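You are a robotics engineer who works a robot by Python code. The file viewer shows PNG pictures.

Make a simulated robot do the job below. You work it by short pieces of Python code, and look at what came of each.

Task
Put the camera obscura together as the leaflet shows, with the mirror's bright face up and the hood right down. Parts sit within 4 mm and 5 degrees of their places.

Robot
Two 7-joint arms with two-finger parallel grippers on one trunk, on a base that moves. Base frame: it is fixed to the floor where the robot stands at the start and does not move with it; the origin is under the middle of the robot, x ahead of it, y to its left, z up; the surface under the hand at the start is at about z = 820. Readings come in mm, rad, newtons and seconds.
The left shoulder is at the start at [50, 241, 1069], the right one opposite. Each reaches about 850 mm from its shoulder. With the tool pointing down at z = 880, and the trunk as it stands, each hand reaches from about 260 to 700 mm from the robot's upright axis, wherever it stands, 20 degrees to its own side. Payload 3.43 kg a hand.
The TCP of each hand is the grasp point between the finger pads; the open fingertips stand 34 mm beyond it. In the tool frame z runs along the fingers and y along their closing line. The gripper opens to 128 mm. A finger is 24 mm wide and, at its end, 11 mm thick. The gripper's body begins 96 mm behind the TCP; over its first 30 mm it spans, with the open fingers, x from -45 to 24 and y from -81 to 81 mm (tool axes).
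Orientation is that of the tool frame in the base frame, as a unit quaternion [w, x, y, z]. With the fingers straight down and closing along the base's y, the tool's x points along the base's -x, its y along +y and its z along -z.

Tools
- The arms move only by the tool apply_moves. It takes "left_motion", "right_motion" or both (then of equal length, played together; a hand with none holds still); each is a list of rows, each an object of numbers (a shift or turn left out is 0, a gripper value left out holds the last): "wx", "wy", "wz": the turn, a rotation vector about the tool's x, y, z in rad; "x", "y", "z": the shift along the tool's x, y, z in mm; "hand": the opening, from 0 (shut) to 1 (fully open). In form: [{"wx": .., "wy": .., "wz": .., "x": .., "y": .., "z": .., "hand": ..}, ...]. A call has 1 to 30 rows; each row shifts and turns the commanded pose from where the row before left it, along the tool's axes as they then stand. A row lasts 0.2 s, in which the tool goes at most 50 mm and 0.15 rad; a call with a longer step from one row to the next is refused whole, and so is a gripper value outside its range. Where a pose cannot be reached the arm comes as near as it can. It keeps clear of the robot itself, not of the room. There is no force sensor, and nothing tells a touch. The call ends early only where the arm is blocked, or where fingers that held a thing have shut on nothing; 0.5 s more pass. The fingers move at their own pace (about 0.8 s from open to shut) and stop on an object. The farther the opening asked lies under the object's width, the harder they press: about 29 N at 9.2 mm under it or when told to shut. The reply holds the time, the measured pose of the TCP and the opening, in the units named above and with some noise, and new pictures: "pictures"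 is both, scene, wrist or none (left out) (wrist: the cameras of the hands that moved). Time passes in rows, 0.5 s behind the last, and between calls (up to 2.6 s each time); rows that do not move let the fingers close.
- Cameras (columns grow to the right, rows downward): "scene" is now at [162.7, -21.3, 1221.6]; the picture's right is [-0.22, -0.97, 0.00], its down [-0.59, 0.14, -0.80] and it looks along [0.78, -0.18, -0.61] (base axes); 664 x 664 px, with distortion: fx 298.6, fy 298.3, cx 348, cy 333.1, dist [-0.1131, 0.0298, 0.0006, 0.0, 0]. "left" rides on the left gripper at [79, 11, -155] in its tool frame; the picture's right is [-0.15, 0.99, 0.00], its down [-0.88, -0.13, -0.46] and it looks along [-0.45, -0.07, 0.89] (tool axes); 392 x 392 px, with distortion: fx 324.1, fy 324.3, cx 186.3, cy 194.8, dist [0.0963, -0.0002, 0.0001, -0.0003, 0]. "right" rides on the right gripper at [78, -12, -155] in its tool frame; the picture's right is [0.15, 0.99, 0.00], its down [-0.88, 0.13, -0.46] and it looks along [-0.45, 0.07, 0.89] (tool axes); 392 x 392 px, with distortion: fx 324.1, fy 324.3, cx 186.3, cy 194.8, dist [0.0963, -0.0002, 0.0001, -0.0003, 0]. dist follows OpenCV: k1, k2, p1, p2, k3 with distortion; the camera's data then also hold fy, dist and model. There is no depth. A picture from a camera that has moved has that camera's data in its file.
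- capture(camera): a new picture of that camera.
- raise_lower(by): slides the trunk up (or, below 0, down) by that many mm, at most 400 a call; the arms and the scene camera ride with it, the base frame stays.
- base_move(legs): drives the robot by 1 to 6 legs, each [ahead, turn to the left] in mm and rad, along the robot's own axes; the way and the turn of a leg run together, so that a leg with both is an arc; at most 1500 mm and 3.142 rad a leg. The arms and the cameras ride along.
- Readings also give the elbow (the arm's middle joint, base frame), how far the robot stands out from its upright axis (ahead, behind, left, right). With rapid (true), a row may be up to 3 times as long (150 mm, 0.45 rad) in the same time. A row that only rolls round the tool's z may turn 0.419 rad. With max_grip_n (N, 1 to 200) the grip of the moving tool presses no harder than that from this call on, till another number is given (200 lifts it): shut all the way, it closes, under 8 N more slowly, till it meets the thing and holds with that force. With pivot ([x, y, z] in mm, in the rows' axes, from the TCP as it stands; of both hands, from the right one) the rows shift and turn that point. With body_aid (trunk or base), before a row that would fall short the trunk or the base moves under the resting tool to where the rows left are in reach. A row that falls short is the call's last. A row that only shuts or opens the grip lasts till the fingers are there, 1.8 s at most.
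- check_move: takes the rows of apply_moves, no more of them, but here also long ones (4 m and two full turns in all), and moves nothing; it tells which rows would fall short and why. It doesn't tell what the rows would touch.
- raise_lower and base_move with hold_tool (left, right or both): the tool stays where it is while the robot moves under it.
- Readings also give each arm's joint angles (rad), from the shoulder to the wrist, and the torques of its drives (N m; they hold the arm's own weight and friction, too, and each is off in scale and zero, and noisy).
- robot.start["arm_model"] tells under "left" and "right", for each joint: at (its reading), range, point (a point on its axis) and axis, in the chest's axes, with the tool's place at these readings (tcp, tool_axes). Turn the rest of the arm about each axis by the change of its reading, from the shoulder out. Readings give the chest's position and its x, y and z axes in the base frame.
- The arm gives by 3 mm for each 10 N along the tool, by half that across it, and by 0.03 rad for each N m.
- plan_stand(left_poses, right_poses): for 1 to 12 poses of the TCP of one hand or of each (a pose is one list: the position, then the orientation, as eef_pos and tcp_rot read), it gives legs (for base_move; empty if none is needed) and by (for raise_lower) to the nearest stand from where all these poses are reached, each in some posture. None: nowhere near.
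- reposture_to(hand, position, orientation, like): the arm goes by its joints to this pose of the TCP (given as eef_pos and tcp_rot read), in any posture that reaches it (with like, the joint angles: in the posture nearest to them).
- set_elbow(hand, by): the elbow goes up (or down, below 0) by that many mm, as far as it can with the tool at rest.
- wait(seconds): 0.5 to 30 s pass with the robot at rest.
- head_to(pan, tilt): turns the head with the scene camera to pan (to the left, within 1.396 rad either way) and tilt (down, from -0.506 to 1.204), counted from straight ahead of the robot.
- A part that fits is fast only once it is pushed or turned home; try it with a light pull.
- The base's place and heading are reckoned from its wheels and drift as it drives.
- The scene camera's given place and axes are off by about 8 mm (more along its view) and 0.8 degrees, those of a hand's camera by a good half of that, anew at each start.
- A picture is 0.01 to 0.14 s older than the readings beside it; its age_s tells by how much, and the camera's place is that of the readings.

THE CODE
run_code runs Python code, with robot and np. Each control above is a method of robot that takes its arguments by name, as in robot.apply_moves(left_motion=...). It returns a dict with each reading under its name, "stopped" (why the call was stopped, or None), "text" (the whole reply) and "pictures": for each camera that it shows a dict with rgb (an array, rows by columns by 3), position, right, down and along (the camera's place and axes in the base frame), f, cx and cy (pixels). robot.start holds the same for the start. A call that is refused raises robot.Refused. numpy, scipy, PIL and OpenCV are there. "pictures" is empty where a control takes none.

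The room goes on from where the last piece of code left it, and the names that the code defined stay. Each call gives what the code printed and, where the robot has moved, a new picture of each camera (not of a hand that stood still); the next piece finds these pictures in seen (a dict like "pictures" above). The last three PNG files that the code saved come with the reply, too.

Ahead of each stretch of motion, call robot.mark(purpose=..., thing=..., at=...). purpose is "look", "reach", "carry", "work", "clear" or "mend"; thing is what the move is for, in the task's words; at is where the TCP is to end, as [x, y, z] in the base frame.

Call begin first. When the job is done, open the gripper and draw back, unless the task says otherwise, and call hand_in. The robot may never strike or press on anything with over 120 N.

Request:
begin()

```text
The code runs in /workdir/runs/start0.
time: 0.0
left_eef_pos: [410.5, 160.1, 1118.8]
left_tcp_rot: [0.0, -0.001, 1.0, -0.001]
left_opening: 127.9
left_joint angles: [2.14, 0.569, -1.426, 1.531, 2.077, -2.011, 1.115]
left_joint torques: [14.54, -0.54, 4.69, -1.85, -0.11, 0.02, -0.08]
left_elbow: [280.5, 392.5, 1219.1]
right_eef_pos: [389.2, -205.6, 1081.7]
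right_tcp_rot: [0.0, 0.0, 1.0, 0.0]
right_opening: 127.9
right_joint angles: [2.049, 0.757, -1.365, 1.744, -1.096, 2.011, -2.009]
right_joint torques: [11.6, -1.37, 5.53, -2.56, 0.03, -0.02, -0.06]
right_elbow: [260.9, -439.6, 1182.7]
trunk travel left (down, up): [-240.0, 161.0]
robot x, y, heading: [-0.7, -3.0, 0.004]
stands out: [457.0, 280.0, 457.0, 507.0]
chest position: [0.2, 0.9, 1068.6]
chest axes: [[1.0, 0.0, 0.0], [0.0, 1.0, 0.0], [0.0, 0.0, 1.0]]
head pan, tilt: [-0.225, 0.649]
at 0 s; pictures: scene, right, left
```

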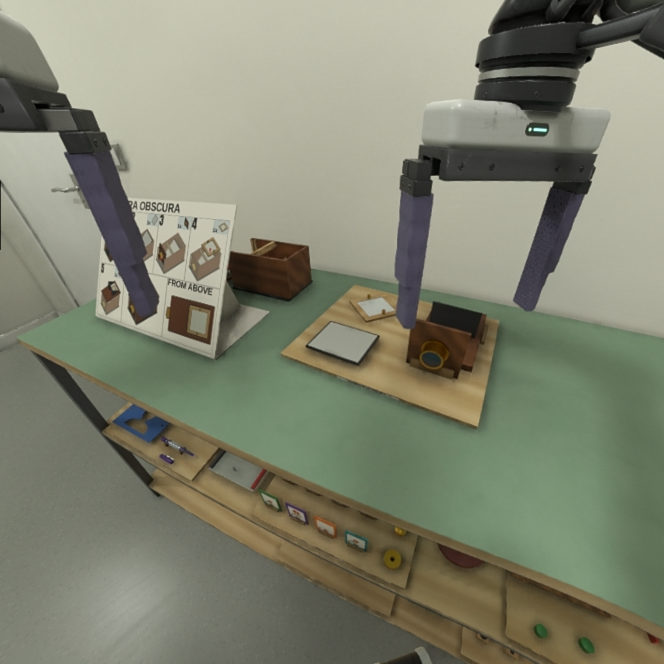

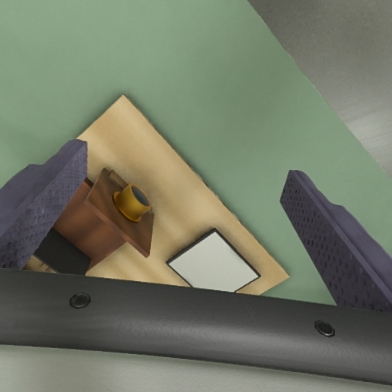

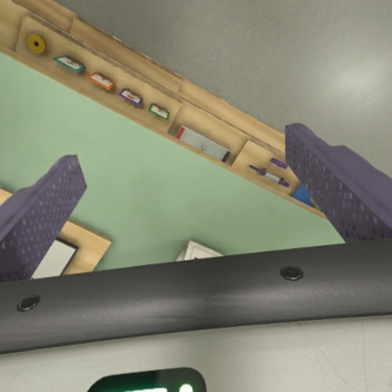

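```python
from PIL import Image
import cv2, json
print(robot.start.keys())
print(robot.start['text'])
print(robot.start['arm_model'])
P=robot.start['pictures']
for k,v in P.items():
    print(k,{a:(b if a!='rgb' else b.shape) for a,b in v.items()})
def save(rgb,name,crop=None,s=1):
    im=Image.fromarray(np.asarray(rgb).astype(np.uint8))
    if crop: im=im.crop(crop)
    im=im.resize((int(im.width*s),int(im.height*s)),Image.BICUBIC)
    im.save(name)
save(P['scene']['rgb'],'a.png',(80,180,330,380),4)
save(P['scene']['rgb'],'b.png',(270,260,520,440),4)
```

```text
dict_keys(['stopped', 'text', 'time', 'left_eef_pos', 'left_tcp_rot', 'left_opening', 'left_joint angles', 'left_joint torques', 'left_elbow', 'right_eef_pos', 'right_tcp_rot', 'right_opening', 'right_joint angles', 'right_joint torques', 'right_elbow', 'trunk travel left (down, up)', 'robot x, y, heading', 'stands out', 'chest position', 'chest axes', 'head pan, tilt', 'pictures', 'arm_model'])
time: 0.0
left_eef_pos: [410.5, 160.1, 1118.8]
left_tcp_rot: [0.0, -0.001, 1.0, -0.001]
left_opening: 127.9
left_joint angles: [2.14, 0.569, -1.426, 1.531, 2.077, -2.011, 1.115]
left_joint torques: [14.54, -0.54, 4.69, -1.85, -0.11, 0.02, -0.08]
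left_elbow: [280.5, 392.5, 1219.1]
right_eef_pos: [389.2, -205.6, 1081.7]
right_tcp_rot: [0.0, 0.0, 1.0, 0.0]
right_opening: 127.9
right_joint angles: [2.049, 0.757, -1.365, 1.744, -1.096, 2.011, -2.009]
right_joint torques: [11.6, -1.37, 5.53, -2.56, 0.03, -0.02, -0.06]
right_elbow: [260.9, -439.6, 1182.7]
trunk travel left (down, up): [-240.0, 161.0]
robot x, y, heading: [-0.7, -3.0, 0.004]
stands out: [457.0, 280.0, 457.0, 507.0]
chest position: [0.2, 0.9, 1068.6]
chest axes: [[1.0, 0.0, 0.0], [0.0, 1.0, 0.0], [0.0, 0.0, 1.0]]
head pan, tilt: [-0.225, 0.649]
{'left': {'at': [2.13995, 0.56863, -1.42628, 1.53153, 2.07624, -2.0101, 1.11614], 'range': [[-1.15192, 2.96706], [-0.40143, 2.56563], [-2.56563, 2.56563], [0.03491, 2.51327], [-2.86234, 2.86234], [-2.00713, 2.00713], [-3.00197, 3.00197]], 'point': [[50.0, 176.7, 0.0], [50.0, 241.1, 0.0], [116.0, 291.2, 42.2], [277.5, 391.4, 149.0], [329.6, 324.9, 198.6], [411.0, 159.2, 285.5], [411.0, 159.1, 230.5]], 'axis': [[0.0, -1.0, 0.0], [-0.539, 0.0, 0.8423], [-0.7098, -0.5385, -0.4542], [0.5986, -0.1213, -0.7918], [-0.3989, 0.8121, -0.426], [-0.8977, -0.4407, 0.0004], [0.0, 0.0009, 1.0]], 'slides': [False, False, False, False, False, False, False], 'tcp': [411.0, 159.0, 49.5], 'tool_axes': [[-1.0, -0.0016, 0.0], [-0.0016, 1.0, -0.0009], [0.0, -0.0009, -1.0]]}, 'right': {'at': [2.04937, 0.7573, -1.36572, 1.74446, -1.09519, 2.00992, -2.00905], 'range': [[-1.15192, 2.96706], [-0.40143, 2.56563], [-2.56563, 2.56563], [0.03491, 2.51327], [-2.86234, 2.86234], [-2.00713, 2.00713], [-3.00197, 3.00197]], 'point': [[50.0, -176.8, 0.0], [50.0, -241.2, 0.0], [110.0, -305.0, 31.1], [260.0, -439.9, 113.5], [311.4, -372.3, 162.7], [389.7, -205.1, 249.4], [389.8, -205.1, 194.4]], 'axis': [[0.0, -1.0, 0.0], [0.4605, 0.0, -0.8877], [0.645,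 -0.687, 0.3346], [-0.5751, -0.148, 0.8046], [0.3843, 0.8194, 0.4253], [-0.9054, 0.4246, 0.0], [0.0001, 0.0002, -1.0]], 'slides': [False, False, False, False, False, False, False], 'tcp': [389.8, -205.1, 13.4], 'tool_axes': [[-1.0, 0.0002, -0.0001], [0.0002, 1.0, 0.0002], [0.0001, 0.0002, -1.0]]}}
scene {'position': array([ 162.7,  -21.3, 1221.6]), 'right': array([-0.2236, -0.9747,  0.    ]), 'down': array([-0.5898,  0.1353, -0.7961]), 'along': array([ 0.776 , -0.178 , -0.6051]), 'f': 298.6, 'cx': 348.0, 'cy': 333.1, 'fy': 298.3, 'dist': array([-0.1131,  0.0298,  0.0006,  0.    ,  0.    ]), 'model': 'radial', 'age_s': 0.023, 'rgb': (664, 664, 3)}
right {'position': array([ 310.9, -216.5, 1236.8]), 'right': array([-1.467e-01,  9.892e-01,  5.000e-04]), 'down': array([0.8804, 0.1303, 0.456 ]), 'along': array([ 0.451 ,  0.0673, -0.89  ]), 'f': 324.1, 'cx': 186.3, 'cy': 194.8, 'fy': 324.3, 'dist': array([ 0.0963, -0.0002,  0.0001, -0.0003,  0.    ]), 'model': 'radial', 'age_s': 0.033, 'rgb': (392, 392, 3)}
left {'position': array([ 331.3,  172.1, 1271.6]), 'right': array([ 0.1436,  0.9897, -0.0011]), 'down': array([ 0.8806, -0.1273,  0.4563]), 'along': array([ 0.4515, -0.0665, -0.8898]), 'f': 324.1, 'cx': 186.3, 'cy': 194.8, 'fy': 324.3, 'dist': array([ 0.0963, -0.0002,  0.0001, -0.0003,  0.    ]), 'model': 'radial', 'age_s': 0.026, 'rgb': (392, 392, 3)}
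at 0 s; pictures: a.png, b.png
```

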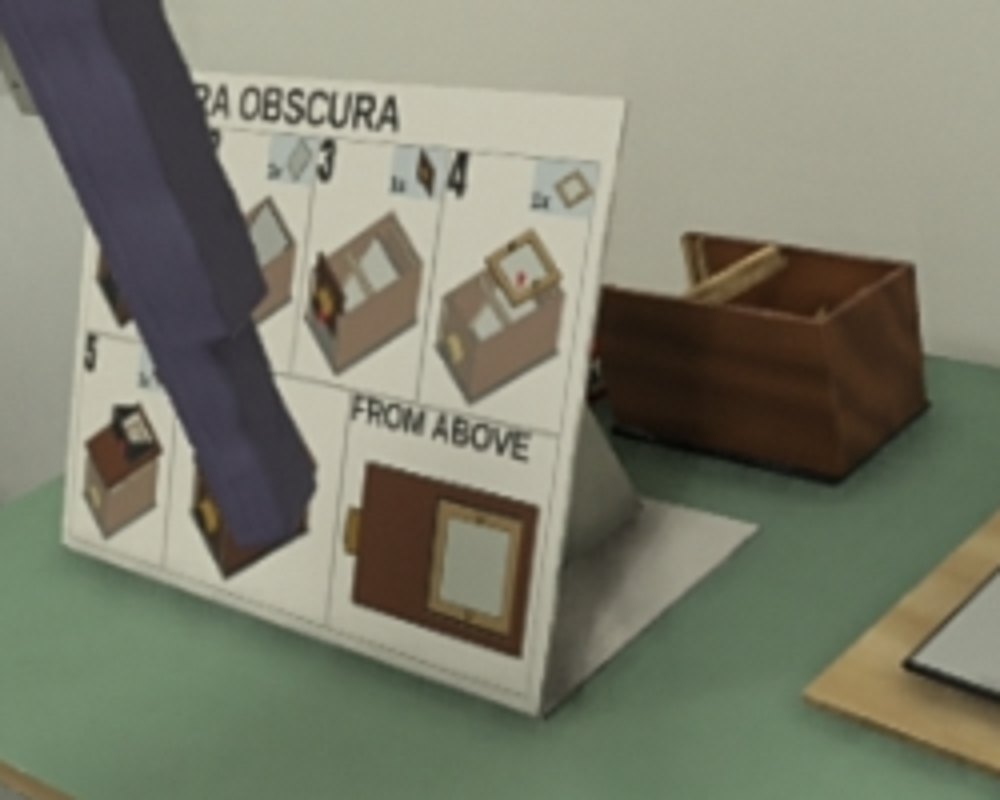

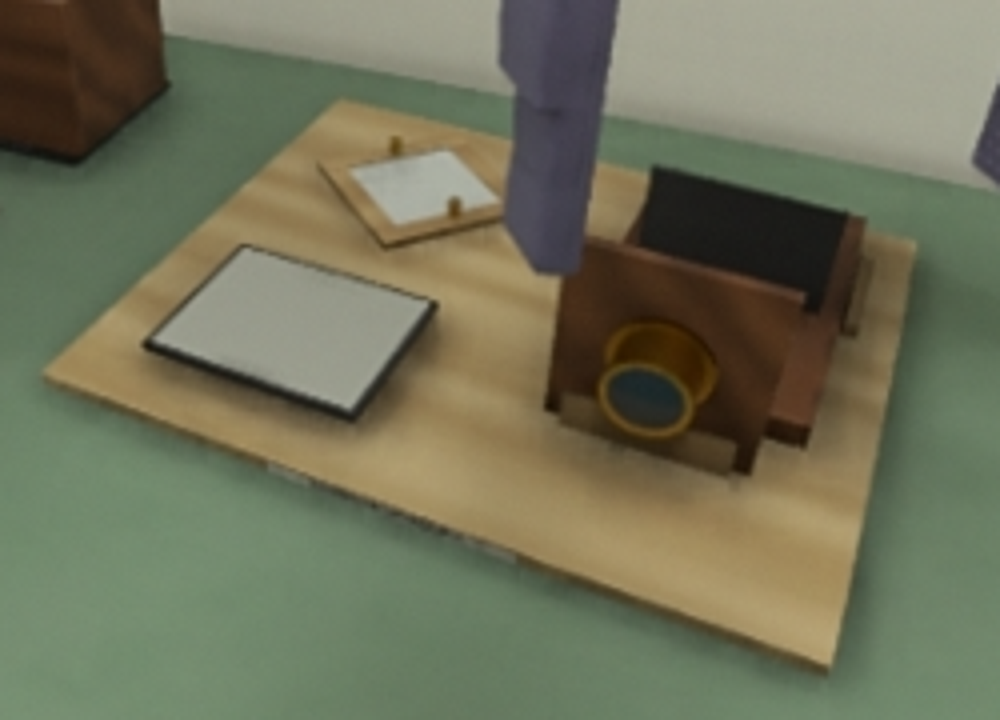

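```python
from scipy.spatial.transform import Rotation as Rot
np.set_printoptions(precision=3,suppress=True,linewidth=150)
def KD(c):
    return np.array([[c['f'],0,c['cx']],[0,c.get('fy',c['f']),c['cy']],[0,0,1.]]),np.array(c['dist'],float)
def Rc(c): return np.array([c['right'],c['down'],c['along']],float).T
def ray(c,uv):
    K,D=KD(c)
    p=cv2.undistortPointsIter(np.array([[uv]],float),K,D,None,None,(cv2.TERM_CRITERIA_COUNT|cv2.TERM_CRITERIA_EPS,100,1e-9))[0,0]
    d=Rc(c)@np.array([p[0],p[1],1.]); return d/np.linalg.norm(d)
def onz(c,uv,z):
    d=ray(c,uv); o=np.array(c['position'],float); return o+d*(z-o[2])/d[2]
def proj(c,X):
    K,D=KD(c); X=np.atleast_2d(np.array(X,float))
    Y=(X-np.array(c['position']))@Rc(c)
    return cv2.projectPoints(Y,np.zeros(3),np.zeros(3),K,D)[0][:,0]
def tri(obs):
    A=np.zeros((3,3));b=np.zeros(3)
    for c,uv in obs:
        d=ray(c,uv);M=np.eye(3)-np.outer(d,d);A+=M;b+=M@np.array(c['position'])
    X=np.linalg.solve(A,b)
    return X,[np.round(proj(c,X)[0]-uv,1) for c,uv in obs]
S0=P['scene'];R0=P['right'];L0=P['left']
print('board FL',tri([(S0,(281.5,353.5)),(R0,(290,276)),(L0,(111,241))]))
print('board FR',tri([(S0,(477.5,426)),(R0,(124,95))]))
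print('mirror',tri([(S0,(358.5,363.5)),(R0,(216,229))]),tri([(S0,(306,346)),(R0,(261,275)),(L0,(79,247))]))
for n,uv in dict(tFL=(19,340),tF=(300,478),tFR=(660,616),tBL=(96,298),tB1=(313,269),tB2=(660,338),bFL=(281.5,353.5),bFR=(477.5,426),bBL=(355,285),bBR=(499,320),lf1=(96,316),lf2=(215.5,359),lf3=(269,311),box1=(288.5,300),box2=(312.5,281),box3=(232,288)).items():
    print(n,onz(S0,uv,820))
```

```text
board FL (array([632.545,   3.336, 825.731]), [array([2.6, 0.1]), array([ 2.7, -3.3]), array([1.3, 3.8])])
board FR (array([ 392.169, -283.574,  822.451]), [array([-2.6, -1.7]), array([-2. , -3.6])])
mirror (array([ 566.04 , -134.108,  831.05 ]), [array([-0.1, -0.2]), array([-0.1, -0.2])]) (array([629.178, -46.843, 837.459]), [array([2.5, 0.6]), array([ 2.9, -3. ]), array([0.9, 4.3])])
tFL [828.566 635.776 820.   ]
tF [370.19   -0.921 820.   ]
tFR [ 134.399 -345.963  820.   ]
tBL [1004.496  532.046  820.   ]
tB1 [1025.723 -106.881  820.   ]
tB2 [ 491.523 -868.045  820.   ]
bFL [640.799   8.946 820.   ]
bFR [ 389.616 -287.613  820.   ]
bBL [ 893.006 -209.165  820.   ]
bBR [ 647.151 -509.467  820.   ]
lf1 [897.728 485.98  820.   ]
lf2 [653.139 143.076 820.   ]
lf3 [810.309  31.696 820.   ]
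box1 [852.529 -19.52  820.   ]
box2 [944.923 -94.894 820.   ]
box3 [958.54  134.736 820.   ]
at 0 s; pictures: none, as the robot has not moved
```

```python
th=np.arctan2(-(828.566-134.399),(635.776+345.963)); print(np.degrees(th))
N=np.array([np.cos(th),np.sin(th),0]);Lt=np.array([-np.sin(th),np.cos(th),0]);Z=np.array([0,0,1.])
def nl(X): return np.array([X@N,X@Lt,X[2]])
def W(n,l,z): return n*N+l*Lt+z*Z
def q_of(R):
    x,y,z,w=Rot.from_matrix(R).as_quat(); return [w,x,y,z]
def R_of(q): return Rot.from_quat([q[1],q[2],q[3],q[0]]).as_matrix()
Rd=np.diag([-1.,1,-1])
def Rdown(yaw): return Rot.from_euler('z',yaw).as_matrix()@Rd
print('leg foot',nl(onz(S0,(158,496),0)))
for n,uv,z in [('mirror',(343,342),835),('screen',(376,308),832),('lens',(440,326),920),('hood',(456,320),900),('boxtopFR',(286,260),920),('boxtopBR',(309,246),920),('boxtopBL',(251,238),920)]:
    print(n,onz(S0,uv,z),nl(onz(S0,uv,z)))
for z in (1040,1060,1080,1100): print('leaf top',nl(onz(S0,(236.5,205),z)))
def pose(p,R): return [float(a) for a in list(p)+q_of(R)]
ps=[pose(W(585,267,860),Rdown(th)),pose(W(584,57,920),Rdown(th)),pose(W(773,240,860),Rdown(th)),pose(W(720,36,900),Rdown(th)),pose(W(767,520,950),Rdown(th+np.pi/2)),pose(W(767,650,1000),Rdown(th+np.pi/2))]
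for kw in (dict(right_poses=ps),dict(left_poses=ps),dict(right_poses=ps[:4],left_poses=ps[4:]),dict(right_poses=ps[4:]),dict(left_poses=ps[4:]),dict(right_poses=ps[:4])):
    try: print(list(kw),robot.plan_stand(**kw)['text'])
    except Exception as e: print(e)
```

```text
-35.26332732361286
leg foot [312.323 989.001   0.   ]
mirror [ 631.244 -118.212  835.   ] [583.663 267.918 835.   ]
screen [ 745.473 -224.783  832.   ] [738.459 246.85  832.   ]
lens [ 533.631 -270.882  920.   ] [592.104  86.907 920.   ]
hood [ 569.395 -327.314  900.   ] [653.885  61.478 900.   ]
boxtopFR [879.914 -26.288 920.   ] [733.633 486.541 920.   ]
boxtopBR [961.861 -94.011 920.   ] [839.642 478.555 920.   ]
boxtopBL [1074.355   67.921  920.   ] [838.005 675.721 920.   ]
leaf top [ 753.939  630.927 1040.   ]
leaf top [ 686.891  569.871 1060.   ]
leaf top [ 619.843  508.815 1080.   ]
leaf top [ 552.795  447.76  1100.   ]
['right_poses'] legs: None
by: None
['left_poses'] legs: None
by: None
['right_poses', 'left_poses'] legs: None
by: None
['right_poses'] legs: [[0.0, 0.895], [480.2, 0.0], [0.0, 0.152]]
by: 100.0
['left_poses'] legs: [[0.0, 0.895], [480.2, 0.0], [0.0, -2.466]]
by: 100.0
['right_poses'] legs: [[0.0, 0.785], [106.1, 0.0], [0.0, -0.262]]
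by: 0.0
at 0 s; pictures: scene
```

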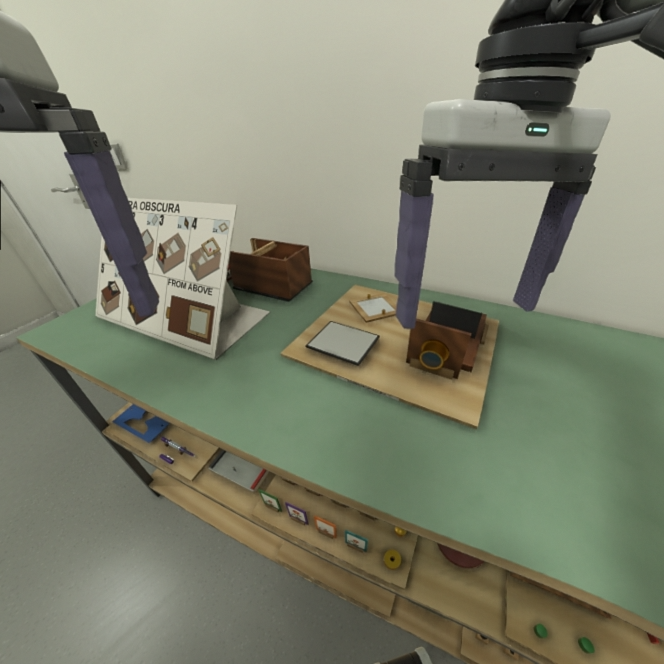

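```python
robot.mark(purpose="look",thing="leaflet",at=[410,160,1119])
r=robot.head_to(pan=0.5,tilt=0.45)
print(r['text'])
def avg(cam,n=8):
    cs=[robot.capture(camera=cam)['pictures'][cam] for i in range(n)]
    c=dict(cs[0]); c['rgb']=np.mean([x['rgb'].astype(float) for x in cs],0)
    for k in ('position','right','down','along'): c[k]=np.mean([x[k] for x in cs],0)
    return c
S1=avg('scene',4)
print(S1['position'])
u=proj(S1,[W(451,494,820),W(451,915,820),W(600,494,1085),W(600,915,1085)]);print(u)
x0,y0=u.min(0)-20;x1,y1=u.max(0)+20
save(S1['rgb'],'a.png',(int(x0),int(y0),int(x1),int(y1)),6)
```

```text
time: 1.5
left_eef_pos: [410.5, 160.1, 1118.8]
left_tcp_rot: [0.0, -0.001, 1.0, 0.0]
left_opening: 127.9
left_joint angles: [2.14, 0.569, -1.426, 1.532, 2.077, -2.011, 1.115]
left_joint torques: [14.47, -0.3, 4.58, -1.96, -0.08, 0.0, -0.06]
left_elbow: [280.5, 392.5, 1219.1]
right_eef_pos: [389.2, -205.6, 1081.7]
right_tcp_rot: [0.0, 0.0, 1.0, 0.0]
right_opening: 127.9
right_joint angles: [2.049, 0.757, -1.365, 1.744, -1.096, 2.011, -2.009]
right_joint torques: [11.58, -1.53, 5.39, -2.81, 0.03, -0.01, -0.05]
right_elbow: [260.9, -439.6, 1182.7]
trunk travel left (down, up): [-240.0, 161.0]
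robot x, y, heading: [-0.7, -3.0, 0.004]
stands out: [457.0, 280.0, 457.0, 507.0]
chest position: [0.2, 0.9, 1068.6]
chest axes: [[1.0, 0.0, 0.0], [0.0, 1.0, 0.0], [0.0, 0.0, 1.0]]
head pan, tilt: [0.499, 0.45]
[ 158.9   48.5 1241.2]
[[421.756 414.644]
 [338.318 334.968]
 [497.19  283.198]
 [381.782 247.427]]
at 1 s; pictures: scene, a.png
```

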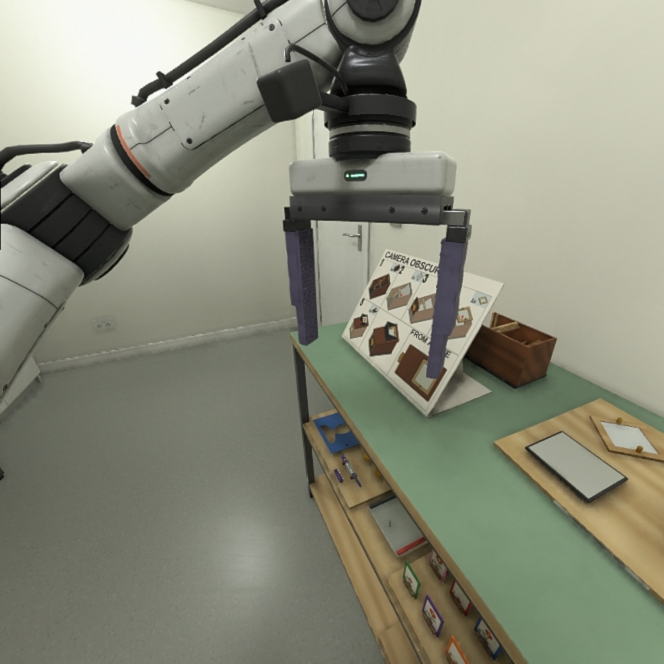

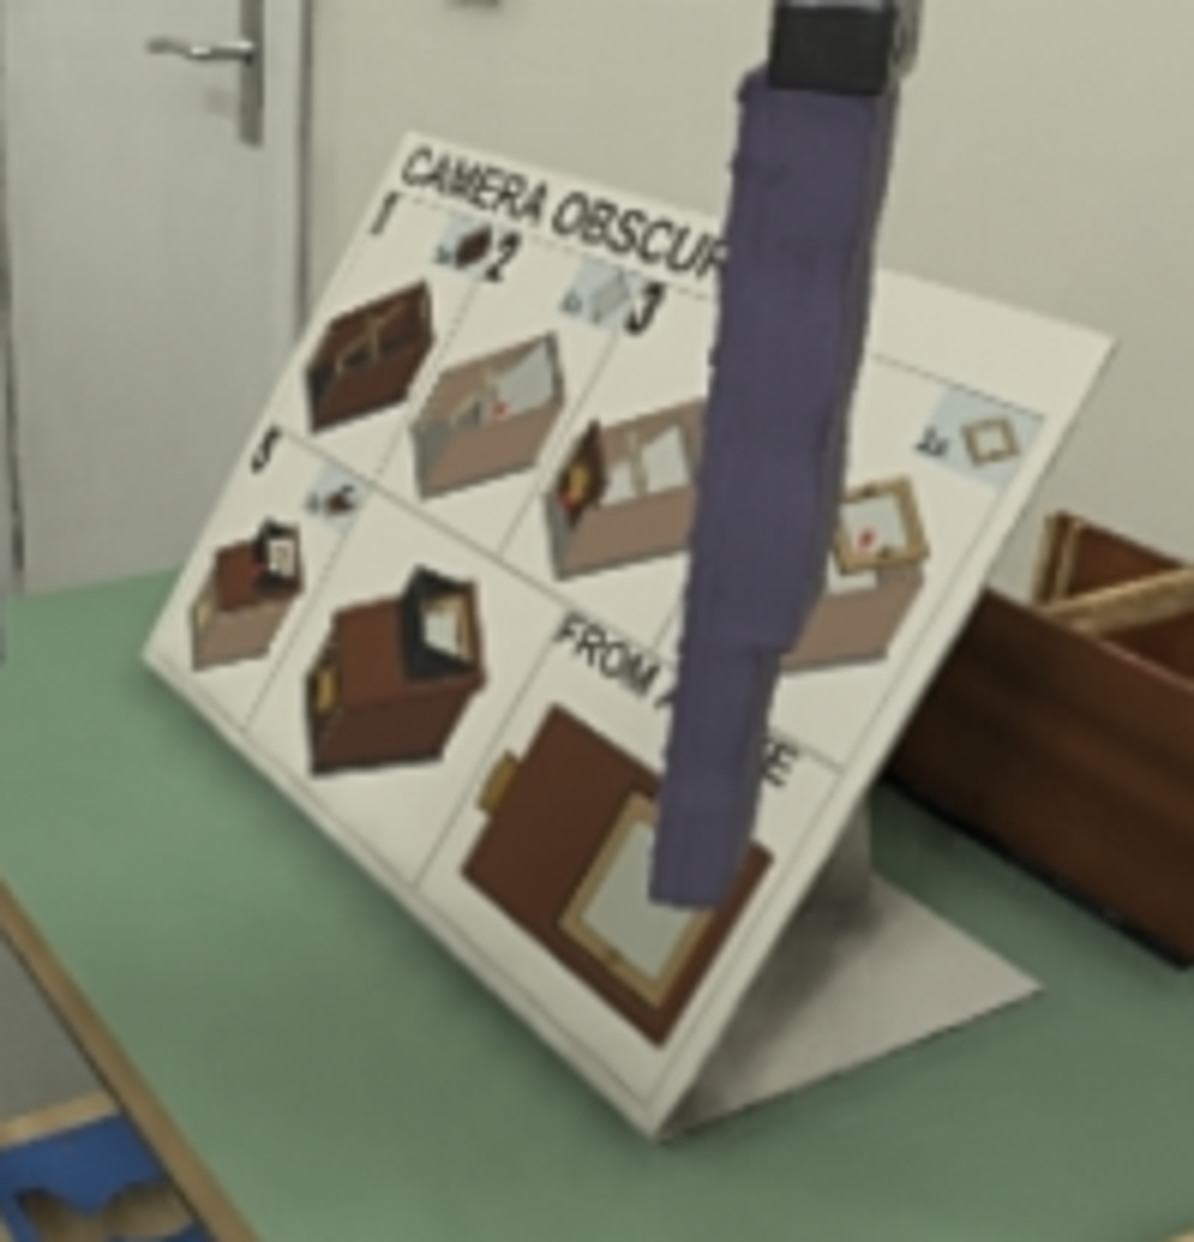

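```python
def warp(c,O,A,B,w,h):
    # O origin, A,B full edge vectors
    a,b=np.meshgrid((np.arange(w)+.5)/w,(np.arange(h)+.5)/h)
    X=O+a.reshape(-1,1)*A+b.reshape(-1,1)*B
    Y=(X-np.array(c['position']))@Rc(c); x=Y[:,0]/Y[:,2];y=Y[:,1]/Y[:,2]
    k1,k2,p1,p2,k3=c['dist'];r2=x*x+y*y;f=1+k1*r2+k2*r2**2+k3*r2**3
    u=(x*f+2*p1*x*y+p2*(r2+2*x*x))*c['f']+c['cx'];v=(y*f+p1*(r2+2*y*y)+2*p2*x*y)*c['fy']+c['cy']
    return np.clip(cv2.remap(np.asarray(c['rgb'],np.float32),u.reshape(h,w).astype(np.float32),v.reshape(h,w).astype(np.float32),cv2.INTER_LANCZOS4),0,255)
f=lambda u,v:(318+(u+.5)/6-.5,227+(v+.5)/6-.5)
BL=onz(S1,f(141,657),822);BR=onz(S1,f(657,1137),822);print(nl(BL),nl(BR))
e=(BL-BR)/np.linalg.norm(BL-BR)
def onplane(c,uv,p,n):
    d=ray(c,uv);o=np.array(c['position']);return o+d*((p-o)@n)/(d@n)
TR=onplane(S1,f(1116,338),BR,e);TL=onplane(S1,f(407,131),BL,e);print(nl(TR),nl(TL))
save(warp(S1,TL,TR-TL,BL-TL,1200,860),'a.png')
save(S1['rgb'],'b.png',(455,300,575,400),8)
save(S1['rgb'],'c.png',(490,385,664,520),6)
```

```text
[453.88  900.134 822.   ] [456.415 483.603 822.   ]
[ 606.124  484.514 1087.461] [ 604.204  901.049 1083.921]
at 1 s; pictures: a.png, b.png, c.png
```

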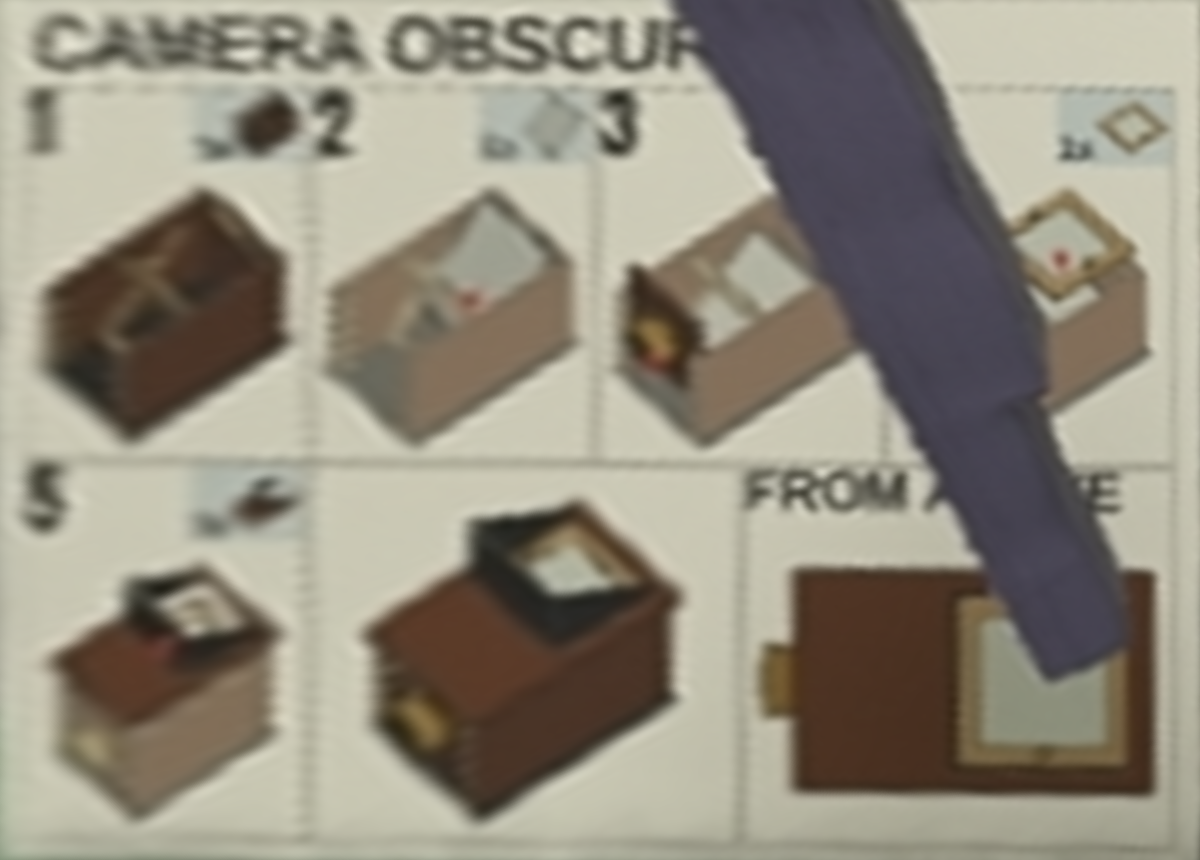

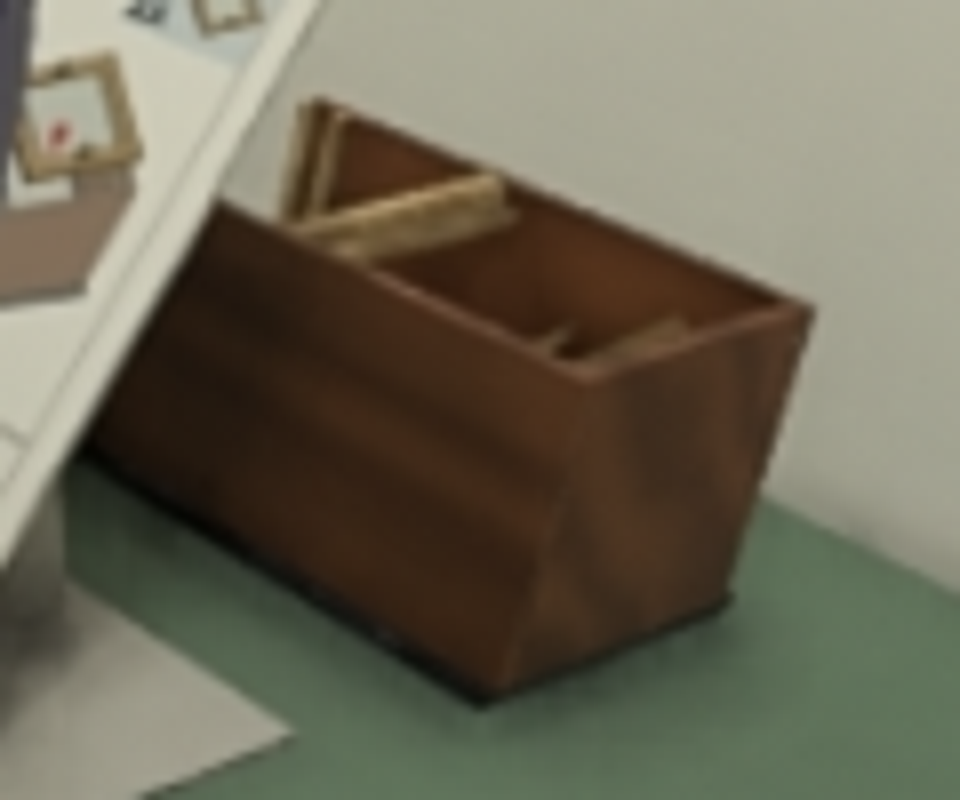

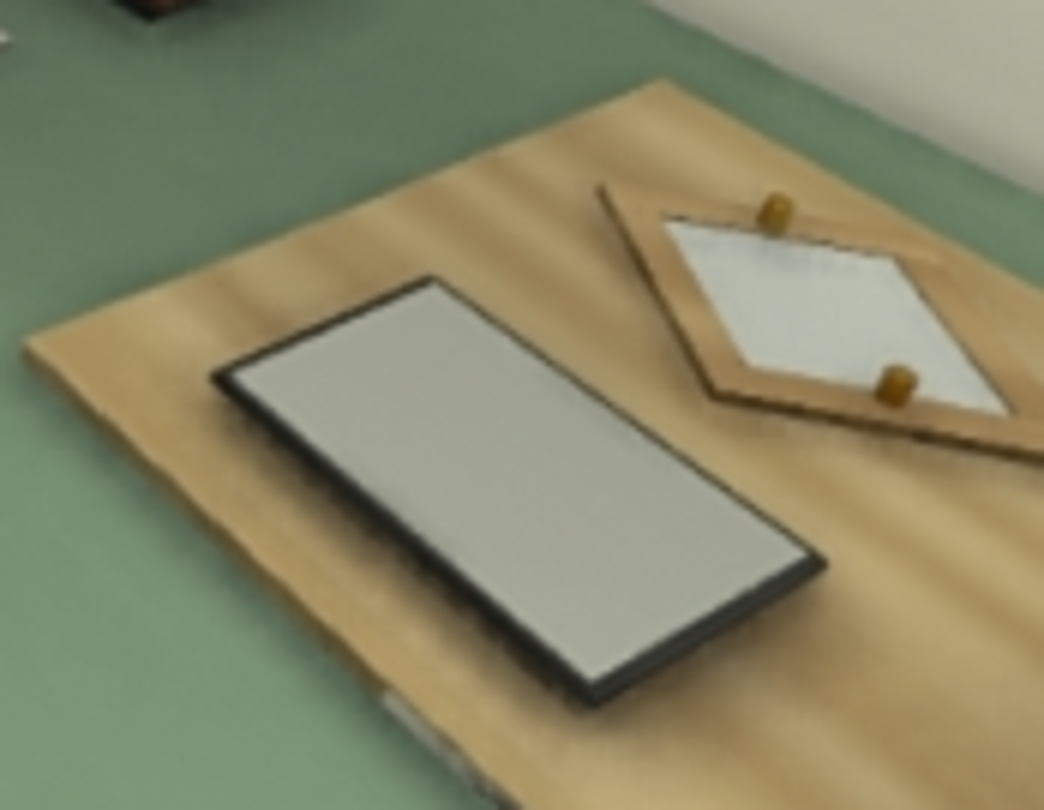

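```python
def cr(x0,y0,s): return lambda u,v:(x0+(u+.5)/s-.5,y0+(v+.5)/s-.5)
fb=cr(455,300,8);fc=cr(490,385,6);fa0=cr(80,180,4);fb0=cr(270,260,4)
A=onz(S1,fb(483,708),820);B=onz(S1,fb(733,606),820);C=onz(S1,fb(80,458),820);print(nl(A),nl(B),nl(C))
for z in (920,930,940):
    print(z,[nl(onz(S1,fb(*p),z))[:2] for p in [(590,382),(815,307),(320,95),(222,200),(500,176)]])
    print(z,[nl(onz(S0,fa0(*p),z))[:2] for p in [(826,323),(915,264),(688,231),(606,287),(780,246)]])
for z in (835,845,855):
    m=np.array([nl(onz(S1,fc(*p),z))[:2] for p in [(210,374),(432,274),(828,559),(594,695)]]);print(z,m.tolist(),np.linalg.norm(m-np.roll(m,1,0),axis=1))
    m=np.array([nl(onz(R0,p,z))[:2] for p in [(261,275),(165,263),(216,228)]]);print(z,m)
for z in (835,):
    m=np.array([nl(onz(S1,fc(*p),z))[:2] for p in [(602,182),(717,391),(945,258),(773,230),(893,402)]]);print(z,m)
save(R0['rgb'],'a.png',(10,130,200,300),6)
```

```text
[712.712 462.891 820.   ] [838.032 459.43  820.   ] [713.047 630.569 820.   ]
920 [array([738.806, 474.473]), array([853.733, 472.186]), array([855.631, 668.97 ]), array([742.037, 616.602]), array([851.172, 587.071])]
920 [array([731.738, 484.985]), array([841.555, 481.563]), array([843.223, 677.395]), array([731.67 , 661.415]), array([839.066, 591.513])]
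930 [array([718.972, 463.79 ]), array([830.321, 461.574]), array([832.16 , 652.232]), array([722.102, 601.495]), array([827.84 , 572.883])]
930 [array([712.288, 471.442]), array([818.464, 468.134]), array([820.078, 657.473]), array([712.223, 642.023]), array([816.058, 574.438])]
940 [array([699.138, 453.107]), array([806.909, 450.962]), array([808.689, 635.494]), array([702.168, 586.387]), array([804.508, 558.694])]
940 [array([692.839, 457.9  ]), array([795.374, 454.705]), array([796.932, 637.55 ]), array([692.776, 622.631]), array([793.05 , 557.364])]
835 [[549.6925622703569, 323.1221349184952], [653.2949103013027, 313.90868309459853], [643.7364482597806, 194.14166771189534], [542.3392696142805, 204.4331983384587]] [118.917 104.011 120.148 101.918]
835 [[548.841 328.277]
 [636.378 203.321]
 [537.001 214.39 ]]
845 [[538.6647358707373, 318.4007420229396], [639.716558347007, 309.41411077570217], [630.3934104867138, 192.5955694299931], [531.492469621753, 202.63373888898968]] [115.989 101.451 117.19   99.409]
845 [[544.61  320.175]
 [629.968 198.329]
 [533.065 209.122]]
855 [[527.6369094711179, 313.6793491273841], [626.1382063927114, 304.91953845680575], [617.0503727136471, 191.04947114809084], [520.6456696292255, 200.8342794395207]] [113.061  98.89  114.232  96.9  ]
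855 [[540.379 312.073]
 [623.559 193.336]
 [529.129 203.854]]
835 [[753.358 309.62 ]
 [683.329 240.037]
 [819.44  230.446]
 [781.39  266.374]
 [727.58  210.783]]
at 1 s; pictures: a.png
```

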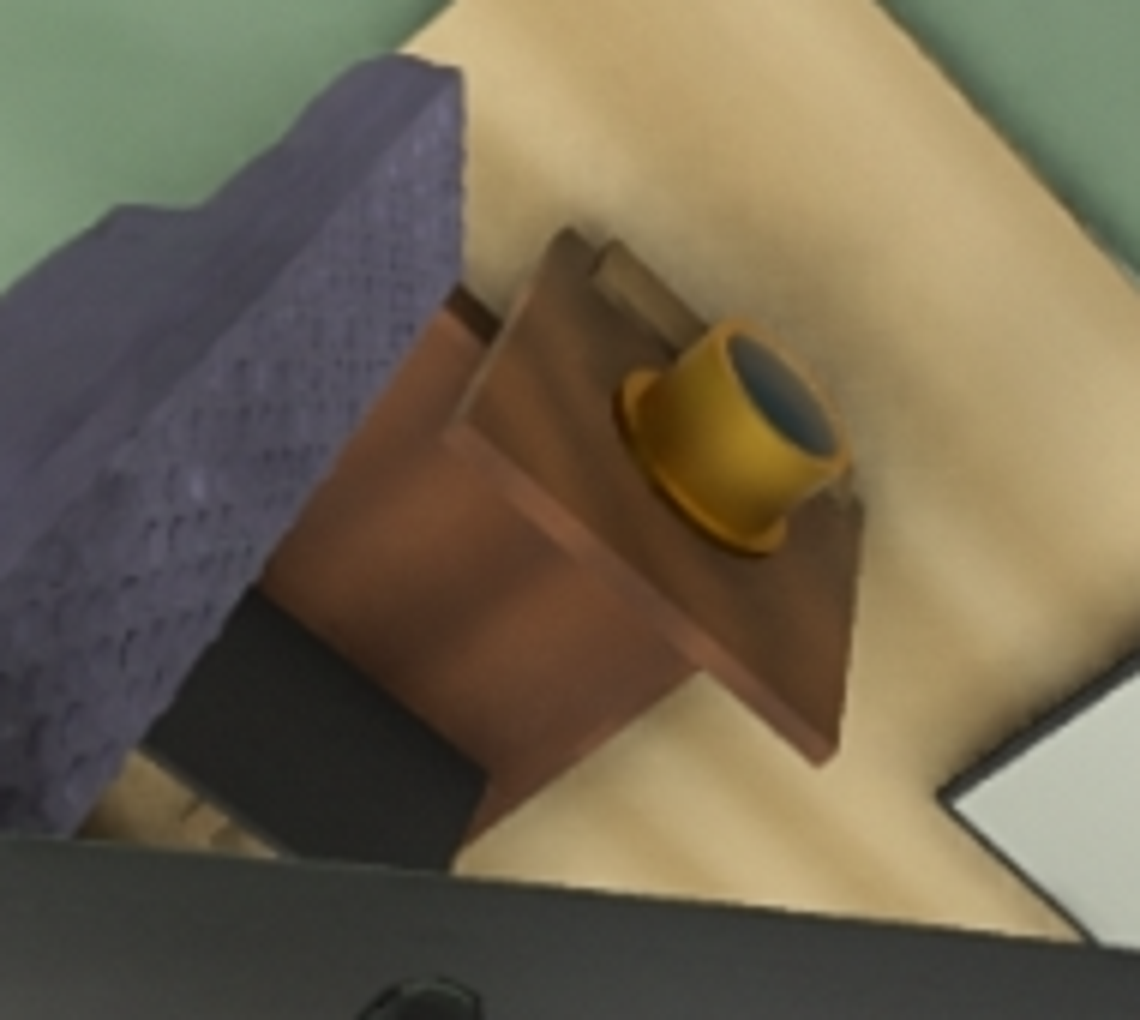

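```python
from scipy.optimize import least_squares
AM=robot.start['arm_model']
def fk(q,side='right'):
    m=AM[side];R=np.eye(3);t=np.zeros(3);pts=[]
    for i in range(7):
        p=np.array(m['point'][i]);a=np.array(m['axis'][i]);a=a/np.linalg.norm(a)
        pts.append(R@p+t)
        Ri=Rot.from_rotvec(a*(q[i]-m['at'][i])).as_matrix()
        t=t+R@(p-Ri@p);R=R@Ri
    return R@np.array(m['tcp'])+t,R@np.array(m['tool_axes']).T,np.array(pts)
rng=np.array(AM['right']['range'])
def ik(p,R,chest,hd,q0,w=0.02):
    H=Rot.from_euler('z',hd).as_matrix();pl=H.T@(p-chest);Rl=H.T@R
    def res(q):
        a,b,_=fk(q);return np.r_[(a-pl)/10,Rot.from_matrix(b@Rl.T).as_rotvec()*30,w*(q-q0)]
    s=least_squares(res,np.clip(q0,rng[:,0]+1e-3,rng[:,1]-1e-3),bounds=(rng[:,0],rng[:,1]))
    return s.x,np.linalg.norm(s.fun[:6])*10,fk(s.x)[2]@H.T+chest
def Rtool(yaw,lean=0,side=0):
    # yaw (deg, table frame): direction of the tool's -x ; lean about tool y, side about tool x
    return Rdown(th+np.radians(yaw))@Rot.from_euler('y',lean,degrees=True).as_matrix()@Rot.from_euler('x',side,degrees=True).as_matrix()
print(nl(Rtool(90,-20)[:,2]))
seq=[('look',W(770,540,1040),Rtool(90)),('mpick',W(590,210,870),Rtool(85,-20)),('mplace',W(770,495,965),Rtool(90,30)),
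('lpick',W(590,85,935),Rtool(90)),('lup',W(770,645,1050),Rtool(0)),('ldown',W(770,645,935),Rtool(0)),
('spick',W(750,240,870),Rtool(135)),('splace',W(770,520,965),Rtool(90)),('hpick',W(700,70,870),Rtool(0)),('hplace',W(770,550,965),Rtool(-90)),('hpick2',W(700,70,870),Rtool(180)),('hplace2',W(770,550,965),Rtool(90))]
for st in [(30,380,1200,50)]:
    q=np.array(AM['right']['at'])
    for n,p,R in seq:
        q,e,pts=ik(p,R,W(*st[:3]),np.radians(st[3]),q)
        print(n,q,round(e,1),'elbow',nl(pts[3]).round(),'d',np.linalg.norm(pts[5]-pts[1]).round())
for sub in (seq[:10],seq[:8]+seq[10:],seq[:8]):
    print(robot.plan_stand(right_poses=[pose(p,R) for n,p,R in sub])['text'])
```

```text
[-0.     0.342 -0.94 ]
look [ 0.753  2.081 -0.992  1.874 -1.571  1.309 -3.002] 149.2 elbow [ 545.  302. 1307.] d 393.0
mpick [ 0.64   2.308 -2.566  1.71  -2.467 -0.781 -2.761] 0.0 elbow [ 499.  258. 1351.] d 431.0
mplace [-1.152  2.492 -1.106  1.132 -2.817 -1.161 -1.379] 0.0 elbow [ 494.  612. 1288.] d 536.0
lpick [ 0.073  2.079 -2.566  1.682 -2.141 -0.898 -3.002] 24.0 elbow [ 547.  360. 1340.] d 437.0
lup [-0.979  2.566 -1.25   0.995 -2.357 -1.363  0.089] 0.0 elbow [ 476.  605. 1334.] d 555.0
ldown [-1.152  2.486 -1.029  1.04  -2.332 -1.13   0.068] 0.0 elbow [ 494.  612. 1286.] d 549.0
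spick [ 0.083  1.976 -2.044  1.278 -2.637 -0.79  -3.002] 0.0 elbow [ 564.  368. 1305.] d 514.0
splace [-0.792  2.404 -1.219  1.314 -2.502 -1.008 -1.731] 0.0 elbow [ 509.  550. 1348.] d 508.0
hpick [-1.152  1.456 -1.714  1.015 -1.677 -1.314 -1.195] 0.0 elbow [ 575.  333. 1180.] d 553.0
hplace [-1.152  2.51  -1.327  1.27  -2.066 -1.228  1.288] 0.0 elbow [ 491.  613. 1293.] d 515.0
hpick2 [-1.152  1.455 -1.714  1.014 -1.677 -1.314  1.946] 0.0 elbow [ 575.  333. 1180.] d 553.0
hplace2 [-0.151  2.154 -0.936  1.27  -0.46   0.978  2.117] 0.0 elbow [ 544.  423. 1354.] d 515.0
legs: [[0.0, 0.895], [480.2, 0.0], [0.0, -0.372]]
by: 100.0
legs: [[0.0, 0.895], [480.2, 0.0], [0.0, -0.372]]
by: 100.0
legs: [[0.0, 0.895], [480.2, 0.0], [0.0, -0.372]]
by: 100.0
at 1 s; pictures: scene
```

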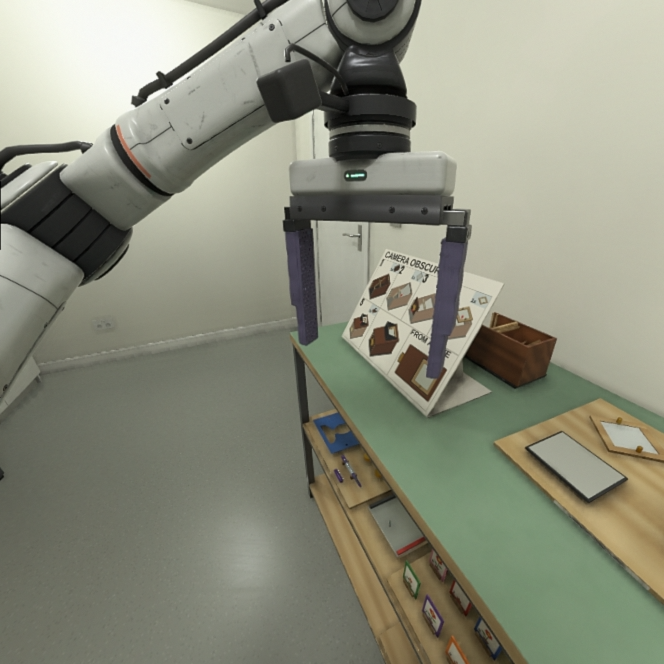

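```python
from scipy.spatial.transform import Slerp
def sim(seq,st,q=None):
    q=np.array(AM['right']['at']) if q is None else np.array(q)
    ch=W(*st[:3]);hd=np.radians(st[3]);H=Rot.from_euler('z',hd).as_matrix()
    p0,R0_,_=fk(q);p0=H@p0+ch;R0_=H@R0_
    for n,p,R in seq:
        sl=Slerp([0,1],Rot.from_matrix([R0_,R]));em=0
        for s in np.linspace(0,1,9)[1:]:
            q,e,pts=ik(p0+(p-p0)*s,sl(s).as_matrix(),ch,hd,q,0.1);em=max(em,e)
        p0,R0_=p,R
        print(n,q.round(2),round(em,1),'elbow',nl(pts[3]).round(),'d',np.linalg.norm(pts[5]-pts[1]).round())
print(nl(Rtool(-90,20)[:,2]))
seq=[('via',W(500,520,1180),Rtool(0)),('look',W(770,480,1040),Rtool(-90)),('mpick',W(590,210,870),Rtool(-95,20)),('mplace',W(770,495,965),Rtool(-90,-30)),
('lpick',W(590,85,935),Rtool(-90)),('lup',W(770,645,1050),Rtool(-180)),('ldown',W(770,645,935),Rtool(-180)),
('spick',W(750,240,870),Rtool(-45)),('splace',W(770,520,965),Rtool(-90)),('hpick',W(700,70,870),Rtool(0)),('hplace',W(770,550,965),Rtool(-90))]
for st in [(30,480,1190,30),(35,440,1200,30),(35,480,1200,20)]:
    print(st);sim(seq,st)
```

```text
[-0.     0.342 -0.94 ]
(30, 480, 1190, 30)
via [ 2.97  1.36 -2.3   2.11 -1.    2.01 -1.22] 65.3 elbow [ 554.  323. 1265.] d 335.0
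look [ 1.81  1.64 -1.5   1.3  -1.67  1.87 -0.79] 78.0 elbow [ 551.  292. 1191.] d 510.0
mpick [ 1.23  2.57 -2.02  1.66 -0.85  0.93 -1.67] 0.0 elbow [ 337.  131. 1265.] d 441.0
mplace [ 1.21  1.32 -1.16  1.14 -2.01  2.01 -0.71] 0.0 elbow [ 577.  383. 1165.] d 535.0
lpick [ 0.91  2.57 -1.97  1.53 -0.84  0.94 -1.84] 0.0 elbow [ 353.  165. 1338.] d 467.0
lup [-0.75  2.57 -0.45  1.   -0.07  1.24  0.45] 0.0 elbow [ 508.  520. 1365.] d 555.0
ldown [-0.95  2.5  -0.37  1.06 -0.04  1.    0.44] 0.0 elbow [ 531.  534. 1317.] d 547.0
spick [ 0.37  2.   -1.57  1.23 -0.51  0.84 -2.43] 0.0 elbow [ 516.  266. 1294.] d 521.0
splace [-0.45  2.26 -0.54  1.3  -0.47  0.98 -1.1 ] 0.0 elbow [ 534.  411. 1352.] d 509.0
hpick [ 1.55  2.37 -1.87  1.27 -1.57  1.25 -3.  ] 52.8 elbow [ 391.  138. 1189.] d 515.0
hplace [ 1.55  1.51 -1.51  1.27 -1.58  1.61 -0.68] 0.0 elbow [ 566.  330. 1190.] d 516.0
(35, 440, 1200, 30)
via [ 2.97  1.36 -2.31  2.09 -1.03  2.01 -1.26] 24.5 elbow [ 559.  283. 1275.] d 342.0
look [ 1.77  1.57 -1.52  1.3  -1.64  1.81 -0.71] 37.3 elbow [ 565.  272. 1205.] d 510.0
mpick [ 1.27  2.57 -2.01  1.78 -0.98  0.87 -1.5 ] 0.0 elbow [ 341.   88. 1266.] d 414.0
mplace [ 1.26  1.21 -1.21  1.06 -2.02  2.01 -0.67] 0.0 elbow [ 584.  377. 1168.] d 546.0
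lpick [ 0.84  2.57 -1.94  1.69 -0.86  0.84 -1.72] 0.0 elbow [ 363.  134. 1362.] d 436.0
lup [-0.84  2.57 -0.31  0.91 -0.13  1.27  0.54] 0.0 elbow [ 518.  497. 1357.] d 566.0
ldown [-1.05  2.52 -0.24  0.96 -0.1   1.03  0.53] 0.0 elbow [ 538.  511. 1307.] d 560.0
spick [ 0.28  2.   -1.44  1.33 -0.58  0.78 -2.29] 0.0 elbow [ 527.  237. 1307.] d 505.0
splace [-0.56  2.26 -0.39  1.28 -0.5   0.98 -1.01] 0.0 elbow [ 545.  390. 1353.] d 513.0
hpick [ 1.6   2.36 -1.88  1.3  -1.57  1.27 -3.  ] 30.0 elbow [ 399.  100. 1189.] d 510.0
hplace [ 1.62  1.42 -1.62  1.23 -1.56  1.57 -0.62] 0.0 elbow [ 578.  318. 1202.] d 522.0
(35, 480, 1200, 20)
via [ 2.7   1.33 -2.03  2.06 -1.02  2.01 -1.39] 0.0 elbow [ 532.  254. 1280.] d 349.0
look [ 2.35  1.31 -2.34  1.22 -1.4   1.63 -0.77] 0.0 elbow [ 548.  278. 1256.] d 523.0
mpick [ 1.98  2.57 -1.85  1.74 -1.58  1.49 -1.31] 0.0 elbow [ 285.   92. 1095.] d 424.0
mplace [ 1.76  0.98 -2.07  0.97 -1.61  1.77 -0.67] 0.0 elbow [ 571.  395. 1227.] d 558.0
lpick [ 1.88  2.52 -1.6   1.64 -1.81  1.74 -1.5 ] 0.0 elbow [ 293.   83. 1126.] d 445.0
lup [ 1.84  0.87 -1.81  0.8  -1.42  1.67  0.88] 0.0 elbow [ 564.  428. 1253.] d 578.0
ldown [ 1.63  0.9  -1.83  0.85 -1.4   1.44  0.9 ] 0.0 elbow [ 570.  424. 1208.] d 572.0
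spick [ 1.63  1.85 -1.92  1.25 -1.49  1.28 -1.99] 0.0 elbow [ 473.  157. 1189.] d 518.0
splace [ 1.72  1.29 -1.77  1.2  -1.51  1.53 -0.7 ] 0.0 elbow [ 562.  304. 1212.] d 526.0
hpick [ 1.61  2.15 -1.89  1.26 -1.57  1.27 -3.  ] 32.8 elbow [ 396.  104. 1187.] d 517.0
hplace [ 1.67  1.21 -1.71  1.14 -1.52  1.54 -0.67] 0.0 elbow [ 567.  328. 1209.] d 535.0
at 1 s; pictures: none, as the robot has not moved
```

```python
robot.mark(purpose="reach",thing="mirror",at=[389,-206,1212])
r=robot.raise_lower(by=130);print(r['text'])
S2=avg('scene',8)
u=proj(S2,[W(770,560,900)])[0];print(u)
x0,y0=int(u[0])-55,int(u[1])-50;print(x0,y0)
def gam(rgb,g=0.6): return 255*(np.asarray(rgb)/255.)**g
save(gam(S2['rgb']),'a.png',(x0,y0,x0+110,y0+100),9)
```

```text
time: 3.7
left_eef_pos: [410.5, 158.8, 1247.1]
left_tcp_rot: [0.0, -0.001, 1.0, 0.0]
left_opening: 127.9
left_joint angles: [2.136, 0.569, -1.422, 1.534, 2.073, -2.011, 1.117]
left_joint torques: [15.18, -0.57, 4.92, -2.09, 0.0, -0.13, -0.12]
left_elbow: [278.6, 391.3, 1349.2]
right_eef_pos: [389.6, -204.8, 1211.9]
right_tcp_rot: [0.0, 0.0, 1.0, 0.0]
right_opening: 127.9
right_joint angles: [2.049, 0.759, -1.367, 1.747, -1.096, 2.009, -2.009]
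right_joint torques: [12.07, -1.85, 5.64, -2.89, 0.1, 0.08, -0.09]
right_elbow: [261.0, -441.3, 1312.8]
trunk travel left (down, up): [-370.0, 31.0]
robot x, y, heading: [-0.7, -3.0, 0.004]
stands out: [457.0, 280.0, 458.0, 507.0]
chest position: [-0.4, 1.0, 1198.8]
chest axes: [[1.0, 0.0, -0.0002], [0.0, 1.0, 0.0], [0.0002, 0.0, 1.0]]
head pan, tilt: [0.501, 0.45]
[494.27  378.689]
439 328
at 4 s; pictures: scene, right, left, a.png
```

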